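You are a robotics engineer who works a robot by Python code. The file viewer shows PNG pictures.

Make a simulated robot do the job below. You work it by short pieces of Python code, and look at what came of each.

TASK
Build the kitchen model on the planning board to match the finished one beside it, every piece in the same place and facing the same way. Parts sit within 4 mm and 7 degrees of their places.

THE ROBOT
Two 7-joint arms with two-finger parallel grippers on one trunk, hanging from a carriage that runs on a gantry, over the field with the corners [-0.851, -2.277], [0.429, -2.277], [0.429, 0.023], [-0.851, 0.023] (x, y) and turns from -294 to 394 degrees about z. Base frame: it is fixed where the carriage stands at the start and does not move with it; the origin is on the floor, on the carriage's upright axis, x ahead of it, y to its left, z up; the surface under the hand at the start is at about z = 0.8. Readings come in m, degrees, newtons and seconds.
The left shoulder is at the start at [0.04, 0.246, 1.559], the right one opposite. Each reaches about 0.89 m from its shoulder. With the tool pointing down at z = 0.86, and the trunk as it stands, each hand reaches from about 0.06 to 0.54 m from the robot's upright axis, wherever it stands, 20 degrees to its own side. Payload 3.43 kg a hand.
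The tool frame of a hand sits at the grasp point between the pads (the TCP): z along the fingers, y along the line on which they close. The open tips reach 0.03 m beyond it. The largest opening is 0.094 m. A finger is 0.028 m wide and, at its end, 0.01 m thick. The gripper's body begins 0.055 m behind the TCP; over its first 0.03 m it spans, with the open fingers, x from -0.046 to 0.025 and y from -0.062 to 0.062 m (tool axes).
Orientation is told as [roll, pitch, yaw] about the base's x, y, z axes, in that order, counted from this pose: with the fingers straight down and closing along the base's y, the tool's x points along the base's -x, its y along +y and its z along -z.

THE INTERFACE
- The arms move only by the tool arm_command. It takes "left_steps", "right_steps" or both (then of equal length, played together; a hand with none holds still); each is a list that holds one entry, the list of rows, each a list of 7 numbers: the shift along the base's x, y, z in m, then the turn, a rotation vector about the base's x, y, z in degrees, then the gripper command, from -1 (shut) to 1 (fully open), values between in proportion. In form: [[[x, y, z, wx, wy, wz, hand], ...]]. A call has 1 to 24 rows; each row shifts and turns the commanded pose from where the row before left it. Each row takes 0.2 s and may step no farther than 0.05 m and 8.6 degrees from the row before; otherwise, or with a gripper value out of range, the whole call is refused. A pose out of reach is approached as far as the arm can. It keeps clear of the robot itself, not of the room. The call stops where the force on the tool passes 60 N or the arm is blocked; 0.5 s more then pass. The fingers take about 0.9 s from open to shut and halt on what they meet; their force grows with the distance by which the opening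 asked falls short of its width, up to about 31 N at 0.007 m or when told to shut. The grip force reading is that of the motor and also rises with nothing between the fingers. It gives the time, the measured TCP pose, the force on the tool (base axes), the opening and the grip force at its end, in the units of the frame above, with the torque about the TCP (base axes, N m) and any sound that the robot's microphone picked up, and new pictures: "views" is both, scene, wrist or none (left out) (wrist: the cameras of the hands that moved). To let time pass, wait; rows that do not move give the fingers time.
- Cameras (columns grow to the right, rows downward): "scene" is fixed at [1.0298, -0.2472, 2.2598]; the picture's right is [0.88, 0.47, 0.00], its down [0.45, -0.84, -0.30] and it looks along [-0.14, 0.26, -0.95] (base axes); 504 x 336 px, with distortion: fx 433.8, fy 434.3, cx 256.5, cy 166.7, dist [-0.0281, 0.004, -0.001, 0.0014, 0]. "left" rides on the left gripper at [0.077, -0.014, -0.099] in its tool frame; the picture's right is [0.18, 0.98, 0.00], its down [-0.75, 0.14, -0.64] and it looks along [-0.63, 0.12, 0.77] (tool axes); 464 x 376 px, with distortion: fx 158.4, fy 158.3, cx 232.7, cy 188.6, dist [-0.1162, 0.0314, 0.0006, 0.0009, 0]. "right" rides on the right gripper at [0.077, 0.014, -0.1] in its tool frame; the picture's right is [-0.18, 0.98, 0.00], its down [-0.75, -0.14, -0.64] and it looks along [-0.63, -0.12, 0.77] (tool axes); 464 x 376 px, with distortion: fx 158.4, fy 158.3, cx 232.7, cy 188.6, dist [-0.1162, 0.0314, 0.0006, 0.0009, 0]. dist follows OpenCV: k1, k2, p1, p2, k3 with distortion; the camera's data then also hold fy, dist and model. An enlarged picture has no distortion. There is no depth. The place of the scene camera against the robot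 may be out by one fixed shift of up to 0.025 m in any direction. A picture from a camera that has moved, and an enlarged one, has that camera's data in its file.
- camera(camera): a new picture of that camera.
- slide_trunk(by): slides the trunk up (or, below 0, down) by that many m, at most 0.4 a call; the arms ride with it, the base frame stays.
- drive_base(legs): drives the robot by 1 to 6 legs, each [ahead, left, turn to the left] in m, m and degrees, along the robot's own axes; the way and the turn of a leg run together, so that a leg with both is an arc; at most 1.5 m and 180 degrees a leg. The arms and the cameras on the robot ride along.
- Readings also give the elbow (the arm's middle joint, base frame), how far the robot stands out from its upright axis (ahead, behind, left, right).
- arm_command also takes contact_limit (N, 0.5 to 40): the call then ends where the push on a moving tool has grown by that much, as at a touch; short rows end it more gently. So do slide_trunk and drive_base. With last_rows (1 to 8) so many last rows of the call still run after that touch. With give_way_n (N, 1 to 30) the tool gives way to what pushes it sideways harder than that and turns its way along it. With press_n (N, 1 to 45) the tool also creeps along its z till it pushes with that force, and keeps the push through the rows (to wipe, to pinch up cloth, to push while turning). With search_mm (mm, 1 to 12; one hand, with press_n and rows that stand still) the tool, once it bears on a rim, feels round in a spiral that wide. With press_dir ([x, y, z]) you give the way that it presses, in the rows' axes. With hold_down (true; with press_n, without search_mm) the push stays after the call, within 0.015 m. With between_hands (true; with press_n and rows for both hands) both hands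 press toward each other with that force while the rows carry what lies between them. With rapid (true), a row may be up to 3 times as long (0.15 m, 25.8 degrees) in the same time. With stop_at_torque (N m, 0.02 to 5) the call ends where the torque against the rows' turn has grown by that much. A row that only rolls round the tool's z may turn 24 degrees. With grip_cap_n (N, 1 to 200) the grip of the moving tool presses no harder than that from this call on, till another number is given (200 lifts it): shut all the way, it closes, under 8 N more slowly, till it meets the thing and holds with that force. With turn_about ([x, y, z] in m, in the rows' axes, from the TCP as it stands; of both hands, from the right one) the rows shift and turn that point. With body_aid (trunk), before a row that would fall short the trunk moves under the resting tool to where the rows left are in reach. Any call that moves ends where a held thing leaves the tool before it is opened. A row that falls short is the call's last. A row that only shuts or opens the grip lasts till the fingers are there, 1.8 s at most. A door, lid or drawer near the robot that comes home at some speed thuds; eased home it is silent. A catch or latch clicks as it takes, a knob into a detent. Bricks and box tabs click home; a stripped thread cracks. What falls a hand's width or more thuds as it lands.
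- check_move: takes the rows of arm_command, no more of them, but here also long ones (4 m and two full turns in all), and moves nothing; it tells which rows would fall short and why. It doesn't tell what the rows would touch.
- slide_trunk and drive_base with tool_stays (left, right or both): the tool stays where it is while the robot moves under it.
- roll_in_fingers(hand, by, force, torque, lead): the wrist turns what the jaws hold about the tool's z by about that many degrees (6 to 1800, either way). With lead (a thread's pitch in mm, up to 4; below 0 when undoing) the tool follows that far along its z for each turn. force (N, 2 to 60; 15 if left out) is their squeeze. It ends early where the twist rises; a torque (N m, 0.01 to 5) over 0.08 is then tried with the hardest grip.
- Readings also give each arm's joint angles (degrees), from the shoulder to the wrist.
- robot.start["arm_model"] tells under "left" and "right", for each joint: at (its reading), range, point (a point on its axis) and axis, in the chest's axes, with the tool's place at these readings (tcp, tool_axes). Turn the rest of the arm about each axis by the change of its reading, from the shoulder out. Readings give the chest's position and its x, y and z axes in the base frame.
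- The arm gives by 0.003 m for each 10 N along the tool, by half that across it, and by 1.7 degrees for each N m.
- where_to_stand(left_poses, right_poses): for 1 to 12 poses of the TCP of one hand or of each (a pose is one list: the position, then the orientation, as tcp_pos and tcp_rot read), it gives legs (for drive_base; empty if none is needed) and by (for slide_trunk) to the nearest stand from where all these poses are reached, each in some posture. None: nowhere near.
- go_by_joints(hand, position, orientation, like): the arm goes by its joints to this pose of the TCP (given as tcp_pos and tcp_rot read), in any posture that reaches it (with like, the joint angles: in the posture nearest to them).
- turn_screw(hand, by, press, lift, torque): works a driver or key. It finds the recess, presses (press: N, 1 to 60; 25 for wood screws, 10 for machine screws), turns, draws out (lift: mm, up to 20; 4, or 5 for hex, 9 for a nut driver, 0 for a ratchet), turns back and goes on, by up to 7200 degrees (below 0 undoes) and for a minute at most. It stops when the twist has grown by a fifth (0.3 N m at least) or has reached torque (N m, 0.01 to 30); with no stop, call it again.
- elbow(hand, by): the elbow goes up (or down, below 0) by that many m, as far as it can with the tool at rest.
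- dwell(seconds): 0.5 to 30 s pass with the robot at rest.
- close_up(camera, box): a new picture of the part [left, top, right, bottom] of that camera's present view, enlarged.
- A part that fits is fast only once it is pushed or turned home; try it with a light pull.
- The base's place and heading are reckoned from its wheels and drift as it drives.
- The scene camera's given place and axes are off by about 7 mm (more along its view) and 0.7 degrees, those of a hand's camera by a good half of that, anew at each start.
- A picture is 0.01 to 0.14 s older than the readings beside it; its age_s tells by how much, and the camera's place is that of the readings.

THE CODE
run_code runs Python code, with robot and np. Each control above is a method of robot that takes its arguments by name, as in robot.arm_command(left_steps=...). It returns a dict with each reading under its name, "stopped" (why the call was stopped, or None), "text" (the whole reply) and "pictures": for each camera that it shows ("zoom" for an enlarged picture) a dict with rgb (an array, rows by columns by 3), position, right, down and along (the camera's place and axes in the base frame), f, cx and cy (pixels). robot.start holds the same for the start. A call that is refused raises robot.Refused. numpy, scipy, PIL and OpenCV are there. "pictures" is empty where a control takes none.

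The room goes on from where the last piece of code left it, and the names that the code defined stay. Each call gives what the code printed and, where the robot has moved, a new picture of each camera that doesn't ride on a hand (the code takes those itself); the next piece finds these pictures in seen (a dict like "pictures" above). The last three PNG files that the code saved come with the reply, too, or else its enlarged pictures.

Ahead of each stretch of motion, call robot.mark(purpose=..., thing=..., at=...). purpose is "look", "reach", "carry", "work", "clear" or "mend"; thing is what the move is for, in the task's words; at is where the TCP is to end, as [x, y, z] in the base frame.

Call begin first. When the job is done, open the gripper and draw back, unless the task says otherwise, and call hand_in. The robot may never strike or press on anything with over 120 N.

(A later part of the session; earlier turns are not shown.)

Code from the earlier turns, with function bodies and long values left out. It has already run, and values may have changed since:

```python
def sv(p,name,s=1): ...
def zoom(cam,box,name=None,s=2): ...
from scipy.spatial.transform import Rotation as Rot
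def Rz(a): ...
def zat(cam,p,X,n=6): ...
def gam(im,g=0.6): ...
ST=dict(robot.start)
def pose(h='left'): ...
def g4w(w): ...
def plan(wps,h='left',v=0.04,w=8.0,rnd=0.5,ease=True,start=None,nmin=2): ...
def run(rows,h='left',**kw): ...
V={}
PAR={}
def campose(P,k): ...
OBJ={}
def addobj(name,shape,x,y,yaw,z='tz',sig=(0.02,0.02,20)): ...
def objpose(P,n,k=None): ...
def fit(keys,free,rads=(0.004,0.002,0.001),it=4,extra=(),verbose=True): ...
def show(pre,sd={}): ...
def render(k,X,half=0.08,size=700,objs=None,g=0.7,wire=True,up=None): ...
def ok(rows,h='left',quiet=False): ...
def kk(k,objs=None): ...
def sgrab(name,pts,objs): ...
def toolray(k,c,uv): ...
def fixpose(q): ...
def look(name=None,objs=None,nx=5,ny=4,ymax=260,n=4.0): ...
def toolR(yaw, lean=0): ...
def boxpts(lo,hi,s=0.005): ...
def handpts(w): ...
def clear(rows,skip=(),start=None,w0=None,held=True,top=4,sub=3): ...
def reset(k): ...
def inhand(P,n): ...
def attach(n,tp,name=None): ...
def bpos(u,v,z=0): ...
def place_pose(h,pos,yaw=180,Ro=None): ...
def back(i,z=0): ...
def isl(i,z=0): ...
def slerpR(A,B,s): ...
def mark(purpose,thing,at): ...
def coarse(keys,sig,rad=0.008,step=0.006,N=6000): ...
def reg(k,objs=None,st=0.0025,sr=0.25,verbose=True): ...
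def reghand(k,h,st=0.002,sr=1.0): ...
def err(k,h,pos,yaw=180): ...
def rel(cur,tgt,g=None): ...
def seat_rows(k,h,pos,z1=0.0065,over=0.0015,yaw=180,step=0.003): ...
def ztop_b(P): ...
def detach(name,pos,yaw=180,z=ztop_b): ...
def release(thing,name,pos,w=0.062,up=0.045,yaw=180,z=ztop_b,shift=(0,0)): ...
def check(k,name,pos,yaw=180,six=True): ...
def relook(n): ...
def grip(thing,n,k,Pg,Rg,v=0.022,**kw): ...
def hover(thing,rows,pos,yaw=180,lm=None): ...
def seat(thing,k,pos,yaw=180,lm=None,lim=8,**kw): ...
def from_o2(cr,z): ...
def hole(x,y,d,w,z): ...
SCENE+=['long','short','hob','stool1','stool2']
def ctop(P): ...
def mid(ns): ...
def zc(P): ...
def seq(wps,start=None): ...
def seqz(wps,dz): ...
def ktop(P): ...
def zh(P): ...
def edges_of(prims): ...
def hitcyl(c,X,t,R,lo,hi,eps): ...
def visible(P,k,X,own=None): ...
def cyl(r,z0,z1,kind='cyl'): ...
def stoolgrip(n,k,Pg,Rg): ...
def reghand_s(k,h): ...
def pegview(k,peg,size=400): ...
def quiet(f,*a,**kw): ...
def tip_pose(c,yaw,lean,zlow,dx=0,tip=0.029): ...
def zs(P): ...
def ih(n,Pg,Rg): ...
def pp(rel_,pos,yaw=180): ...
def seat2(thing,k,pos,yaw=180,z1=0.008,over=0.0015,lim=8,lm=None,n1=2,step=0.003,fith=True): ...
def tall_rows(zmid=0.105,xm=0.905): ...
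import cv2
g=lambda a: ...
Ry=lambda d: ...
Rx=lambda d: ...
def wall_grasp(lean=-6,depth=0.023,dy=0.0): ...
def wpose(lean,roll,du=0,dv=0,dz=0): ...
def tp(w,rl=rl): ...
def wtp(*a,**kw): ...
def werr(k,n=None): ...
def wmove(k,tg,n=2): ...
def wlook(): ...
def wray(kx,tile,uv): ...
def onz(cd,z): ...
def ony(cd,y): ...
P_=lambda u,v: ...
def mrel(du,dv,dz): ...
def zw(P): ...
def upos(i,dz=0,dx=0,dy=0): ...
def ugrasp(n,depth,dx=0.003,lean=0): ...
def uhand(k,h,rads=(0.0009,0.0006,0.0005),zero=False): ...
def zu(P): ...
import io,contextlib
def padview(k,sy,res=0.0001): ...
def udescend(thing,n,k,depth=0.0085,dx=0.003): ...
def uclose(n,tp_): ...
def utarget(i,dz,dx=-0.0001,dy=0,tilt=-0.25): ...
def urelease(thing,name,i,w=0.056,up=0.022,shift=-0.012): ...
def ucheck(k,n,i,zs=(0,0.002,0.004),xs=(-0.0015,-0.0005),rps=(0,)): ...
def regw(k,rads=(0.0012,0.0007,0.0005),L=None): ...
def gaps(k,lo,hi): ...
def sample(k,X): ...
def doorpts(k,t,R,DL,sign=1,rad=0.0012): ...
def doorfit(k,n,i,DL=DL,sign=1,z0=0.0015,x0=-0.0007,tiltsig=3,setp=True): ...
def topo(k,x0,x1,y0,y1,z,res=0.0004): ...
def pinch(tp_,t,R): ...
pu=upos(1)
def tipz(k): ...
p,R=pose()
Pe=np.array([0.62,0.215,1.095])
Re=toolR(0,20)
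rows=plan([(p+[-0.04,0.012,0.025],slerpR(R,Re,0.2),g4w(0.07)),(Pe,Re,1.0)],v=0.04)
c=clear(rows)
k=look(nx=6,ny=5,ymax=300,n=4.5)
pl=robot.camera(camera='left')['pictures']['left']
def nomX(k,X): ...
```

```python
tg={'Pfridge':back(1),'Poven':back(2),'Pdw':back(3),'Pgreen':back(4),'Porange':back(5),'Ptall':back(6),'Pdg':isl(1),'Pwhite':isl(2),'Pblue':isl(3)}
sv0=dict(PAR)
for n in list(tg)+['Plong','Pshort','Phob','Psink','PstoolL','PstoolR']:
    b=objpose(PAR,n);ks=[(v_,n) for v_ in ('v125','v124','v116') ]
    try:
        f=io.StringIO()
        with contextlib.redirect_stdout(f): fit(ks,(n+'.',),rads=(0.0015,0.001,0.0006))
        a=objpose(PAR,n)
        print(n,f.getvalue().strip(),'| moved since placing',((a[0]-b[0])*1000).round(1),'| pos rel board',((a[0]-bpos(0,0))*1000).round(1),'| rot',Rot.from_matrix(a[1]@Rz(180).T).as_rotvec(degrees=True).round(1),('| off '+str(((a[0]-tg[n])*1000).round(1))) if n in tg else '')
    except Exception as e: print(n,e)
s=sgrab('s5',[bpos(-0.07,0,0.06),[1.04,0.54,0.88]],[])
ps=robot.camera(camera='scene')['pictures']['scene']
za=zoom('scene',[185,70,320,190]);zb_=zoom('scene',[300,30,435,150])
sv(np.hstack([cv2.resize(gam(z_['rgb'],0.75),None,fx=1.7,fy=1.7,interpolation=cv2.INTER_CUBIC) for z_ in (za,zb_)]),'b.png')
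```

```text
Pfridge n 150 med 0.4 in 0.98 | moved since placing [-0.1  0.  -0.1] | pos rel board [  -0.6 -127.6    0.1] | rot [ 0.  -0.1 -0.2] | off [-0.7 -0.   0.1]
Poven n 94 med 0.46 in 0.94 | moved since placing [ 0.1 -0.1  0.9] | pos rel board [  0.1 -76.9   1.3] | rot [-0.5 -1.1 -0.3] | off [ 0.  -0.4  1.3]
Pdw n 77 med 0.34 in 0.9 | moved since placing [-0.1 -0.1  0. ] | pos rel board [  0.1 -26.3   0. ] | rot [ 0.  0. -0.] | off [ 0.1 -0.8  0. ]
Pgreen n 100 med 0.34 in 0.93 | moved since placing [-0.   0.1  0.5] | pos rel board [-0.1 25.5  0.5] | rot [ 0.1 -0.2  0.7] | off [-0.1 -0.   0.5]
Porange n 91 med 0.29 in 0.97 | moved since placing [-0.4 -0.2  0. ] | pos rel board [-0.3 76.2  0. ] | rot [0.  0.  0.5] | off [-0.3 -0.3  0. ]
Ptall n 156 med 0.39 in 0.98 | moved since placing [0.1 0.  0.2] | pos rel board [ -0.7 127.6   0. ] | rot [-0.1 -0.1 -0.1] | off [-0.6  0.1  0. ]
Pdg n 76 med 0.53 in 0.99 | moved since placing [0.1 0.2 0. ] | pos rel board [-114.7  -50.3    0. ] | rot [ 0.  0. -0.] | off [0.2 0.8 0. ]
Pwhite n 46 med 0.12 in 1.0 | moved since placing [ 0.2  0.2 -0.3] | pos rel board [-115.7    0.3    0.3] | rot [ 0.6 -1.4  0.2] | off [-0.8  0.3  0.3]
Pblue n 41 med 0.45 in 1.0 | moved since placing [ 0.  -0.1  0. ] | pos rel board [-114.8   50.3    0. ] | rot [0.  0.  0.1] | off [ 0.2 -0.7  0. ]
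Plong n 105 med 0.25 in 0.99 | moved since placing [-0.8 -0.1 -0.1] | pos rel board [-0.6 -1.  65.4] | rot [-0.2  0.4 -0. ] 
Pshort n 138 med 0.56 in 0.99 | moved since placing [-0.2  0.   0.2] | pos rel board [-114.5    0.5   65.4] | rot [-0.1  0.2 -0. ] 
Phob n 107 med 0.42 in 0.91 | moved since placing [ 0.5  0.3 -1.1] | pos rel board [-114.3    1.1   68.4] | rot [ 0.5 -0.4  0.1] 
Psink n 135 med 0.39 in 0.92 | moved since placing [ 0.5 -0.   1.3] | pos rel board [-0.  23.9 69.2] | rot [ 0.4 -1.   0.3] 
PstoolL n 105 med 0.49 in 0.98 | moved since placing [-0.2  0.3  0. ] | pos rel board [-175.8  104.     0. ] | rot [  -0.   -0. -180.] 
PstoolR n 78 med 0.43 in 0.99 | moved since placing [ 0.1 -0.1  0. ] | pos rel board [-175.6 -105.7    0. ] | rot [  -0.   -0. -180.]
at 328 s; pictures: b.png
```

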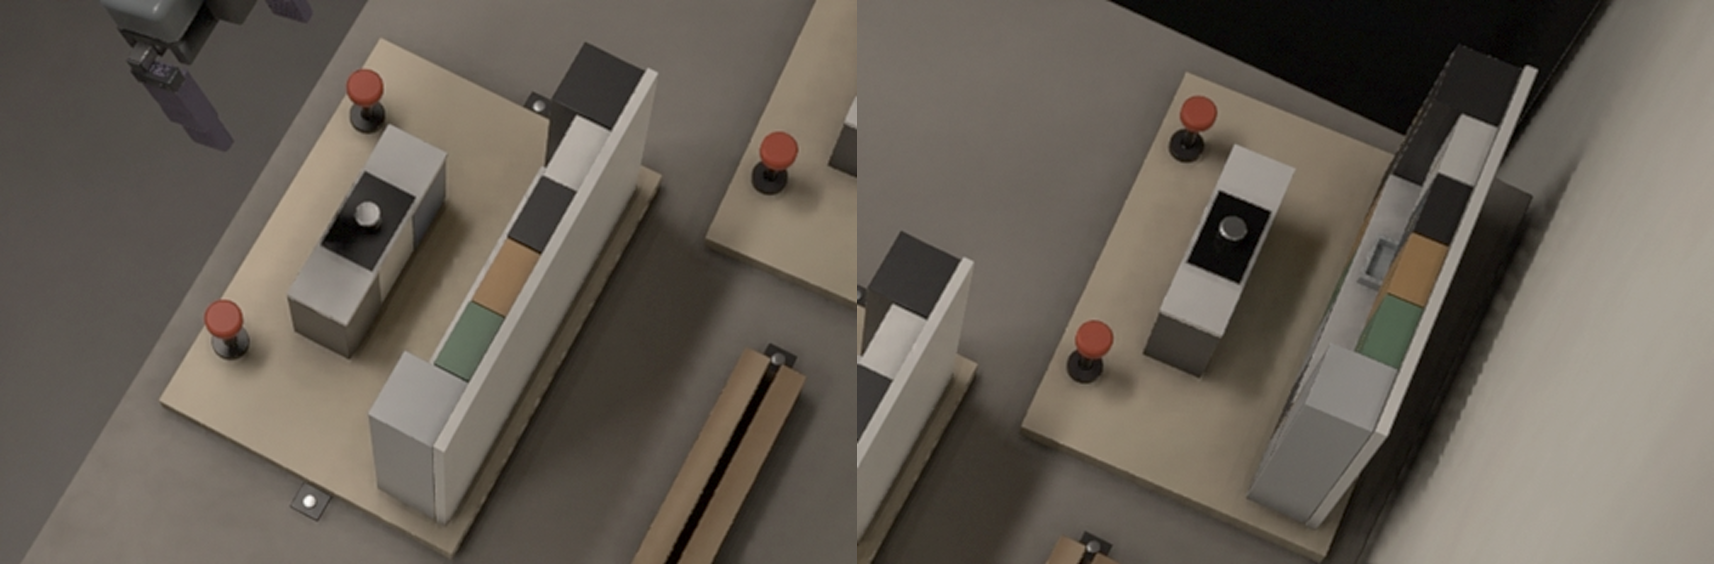

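```python
keep=[n for n in SCENE if n!='B']
zb=ztop_b(PAR)
# register the scene view on my own build, then fit the model board and carry my outlines over to it
s=sgrab('s6',[bpos(-0.07,-0.08,0.04),bpos(-0.07,0.08,0.04),bpos(0,-0.08,0.15),bpos(0,0.08,0.15),[0.98,0.45,0.84],[0.98,0.63,0.84],[1.1,0.43,0.9],[1.1,0.62,0.9],[1.1,0.53,0.98],[1.1,0.66,0.98]],list(SCENE))
for sfx in ('t0','t1','t2','r0','r1','r2'):
    if 's0.'+sfx in PAR: PAR['s6.'+sfx]=PAR['s0.'+sfx]
addobj('MB',OBJ['B']['shape'],1.1083-0.002,0.4154+0.1275,0.8,sig=(0.005,0.005,2))
def mfn(n):
    def fn(P,k=None):
        t,R=objpose(P,n);tb,Rb=objpose(P,'B');tm,Rm=objpose(P,'MB');return tm+Rm@Rb.T@(t-tb),Rm@Rb.T@R
    return fn
MO=['MB']
for n in keep: OBJ['M'+n]={'shape':OBJ[n]['shape'],'fn':mfn(n)};MO.append('M'+n)
old41=V['v41']['objs'];V['v41']['objs']=MO;V['s6']['objs']=MO
coarse(kk('s6',MO),{'MB.x':0.004,'MB.y':0.004,'MB.a':np.radians(1)},rad=0.01)
sd=fit(kk('s6',MO),('MB.',),rads=(0.003,0.0015));show('MB.',sd)
a=render('s6',objpose(PAR,'MB')[0]+[-0.07,0,0.08],0.2,1000,objs=MO)
sd=fit(kk('v41',MO),('MB.',),rads=(0.003,0.0015));show('MB.',sd)
b=render('v41',objpose(PAR,'MB')[0]+[-0.1,0.04,0.05],0.13,800,objs=MO,up=[0,0,1])
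sv(a,'b.png');sv(b,'c.png')
```

```text
n 760 med 1.12 in 0.7
MB.x=1103.75±0.02  MB.y=543.70±0.04  MB.a=3.23±0.01
n 294 med 0.88 in 0.92
MB.x=1103.22±0.05  MB.y=543.59±0.06  MB.a=3.00±0.03
at 328 s; pictures: b.png, c.png
```

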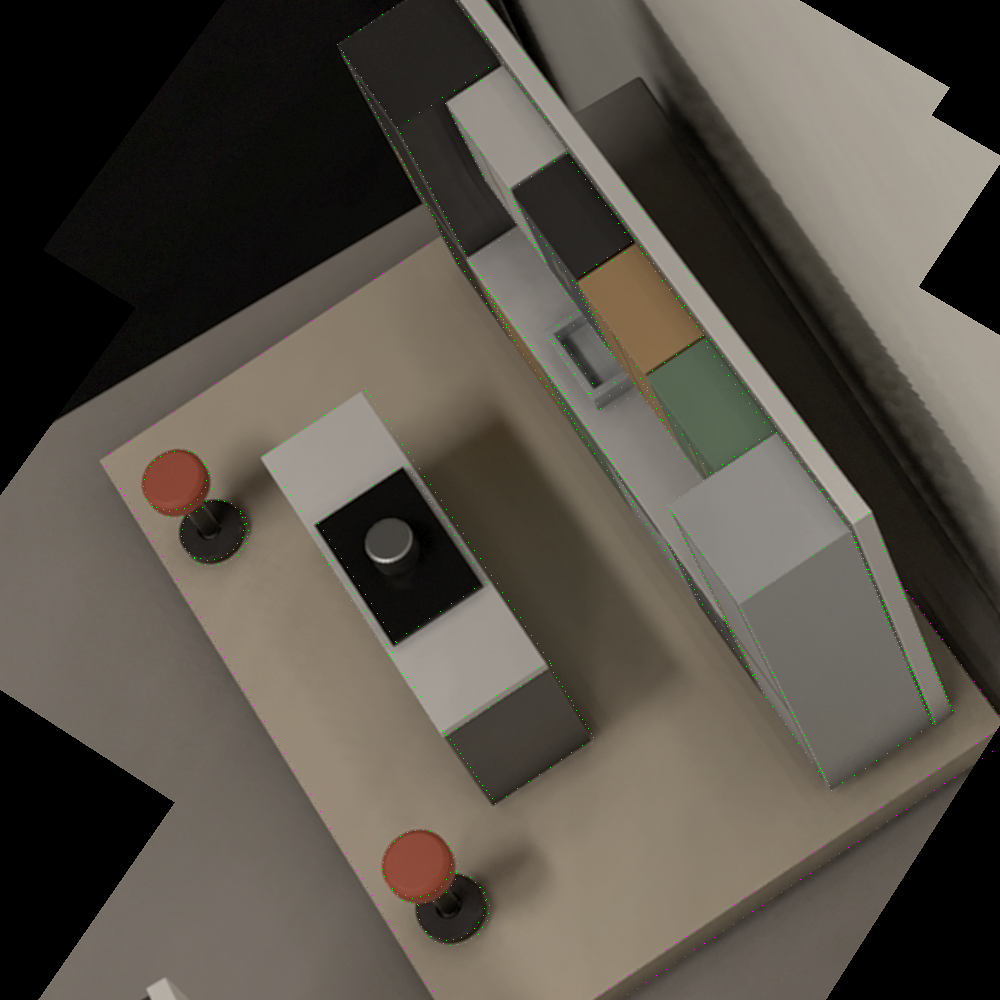

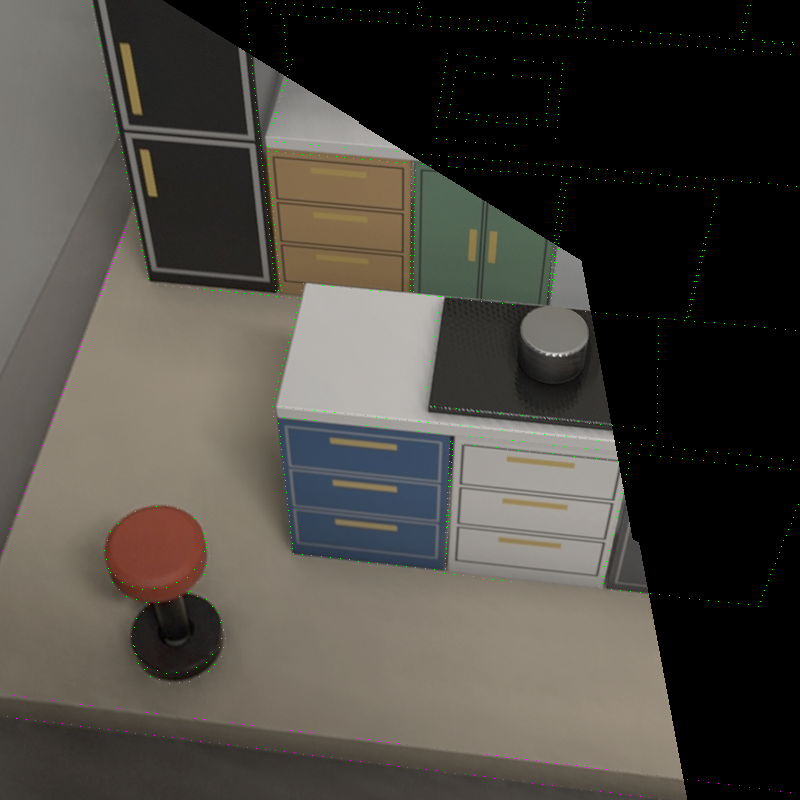

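Request:
hand_in()

```text
Handed in.
```

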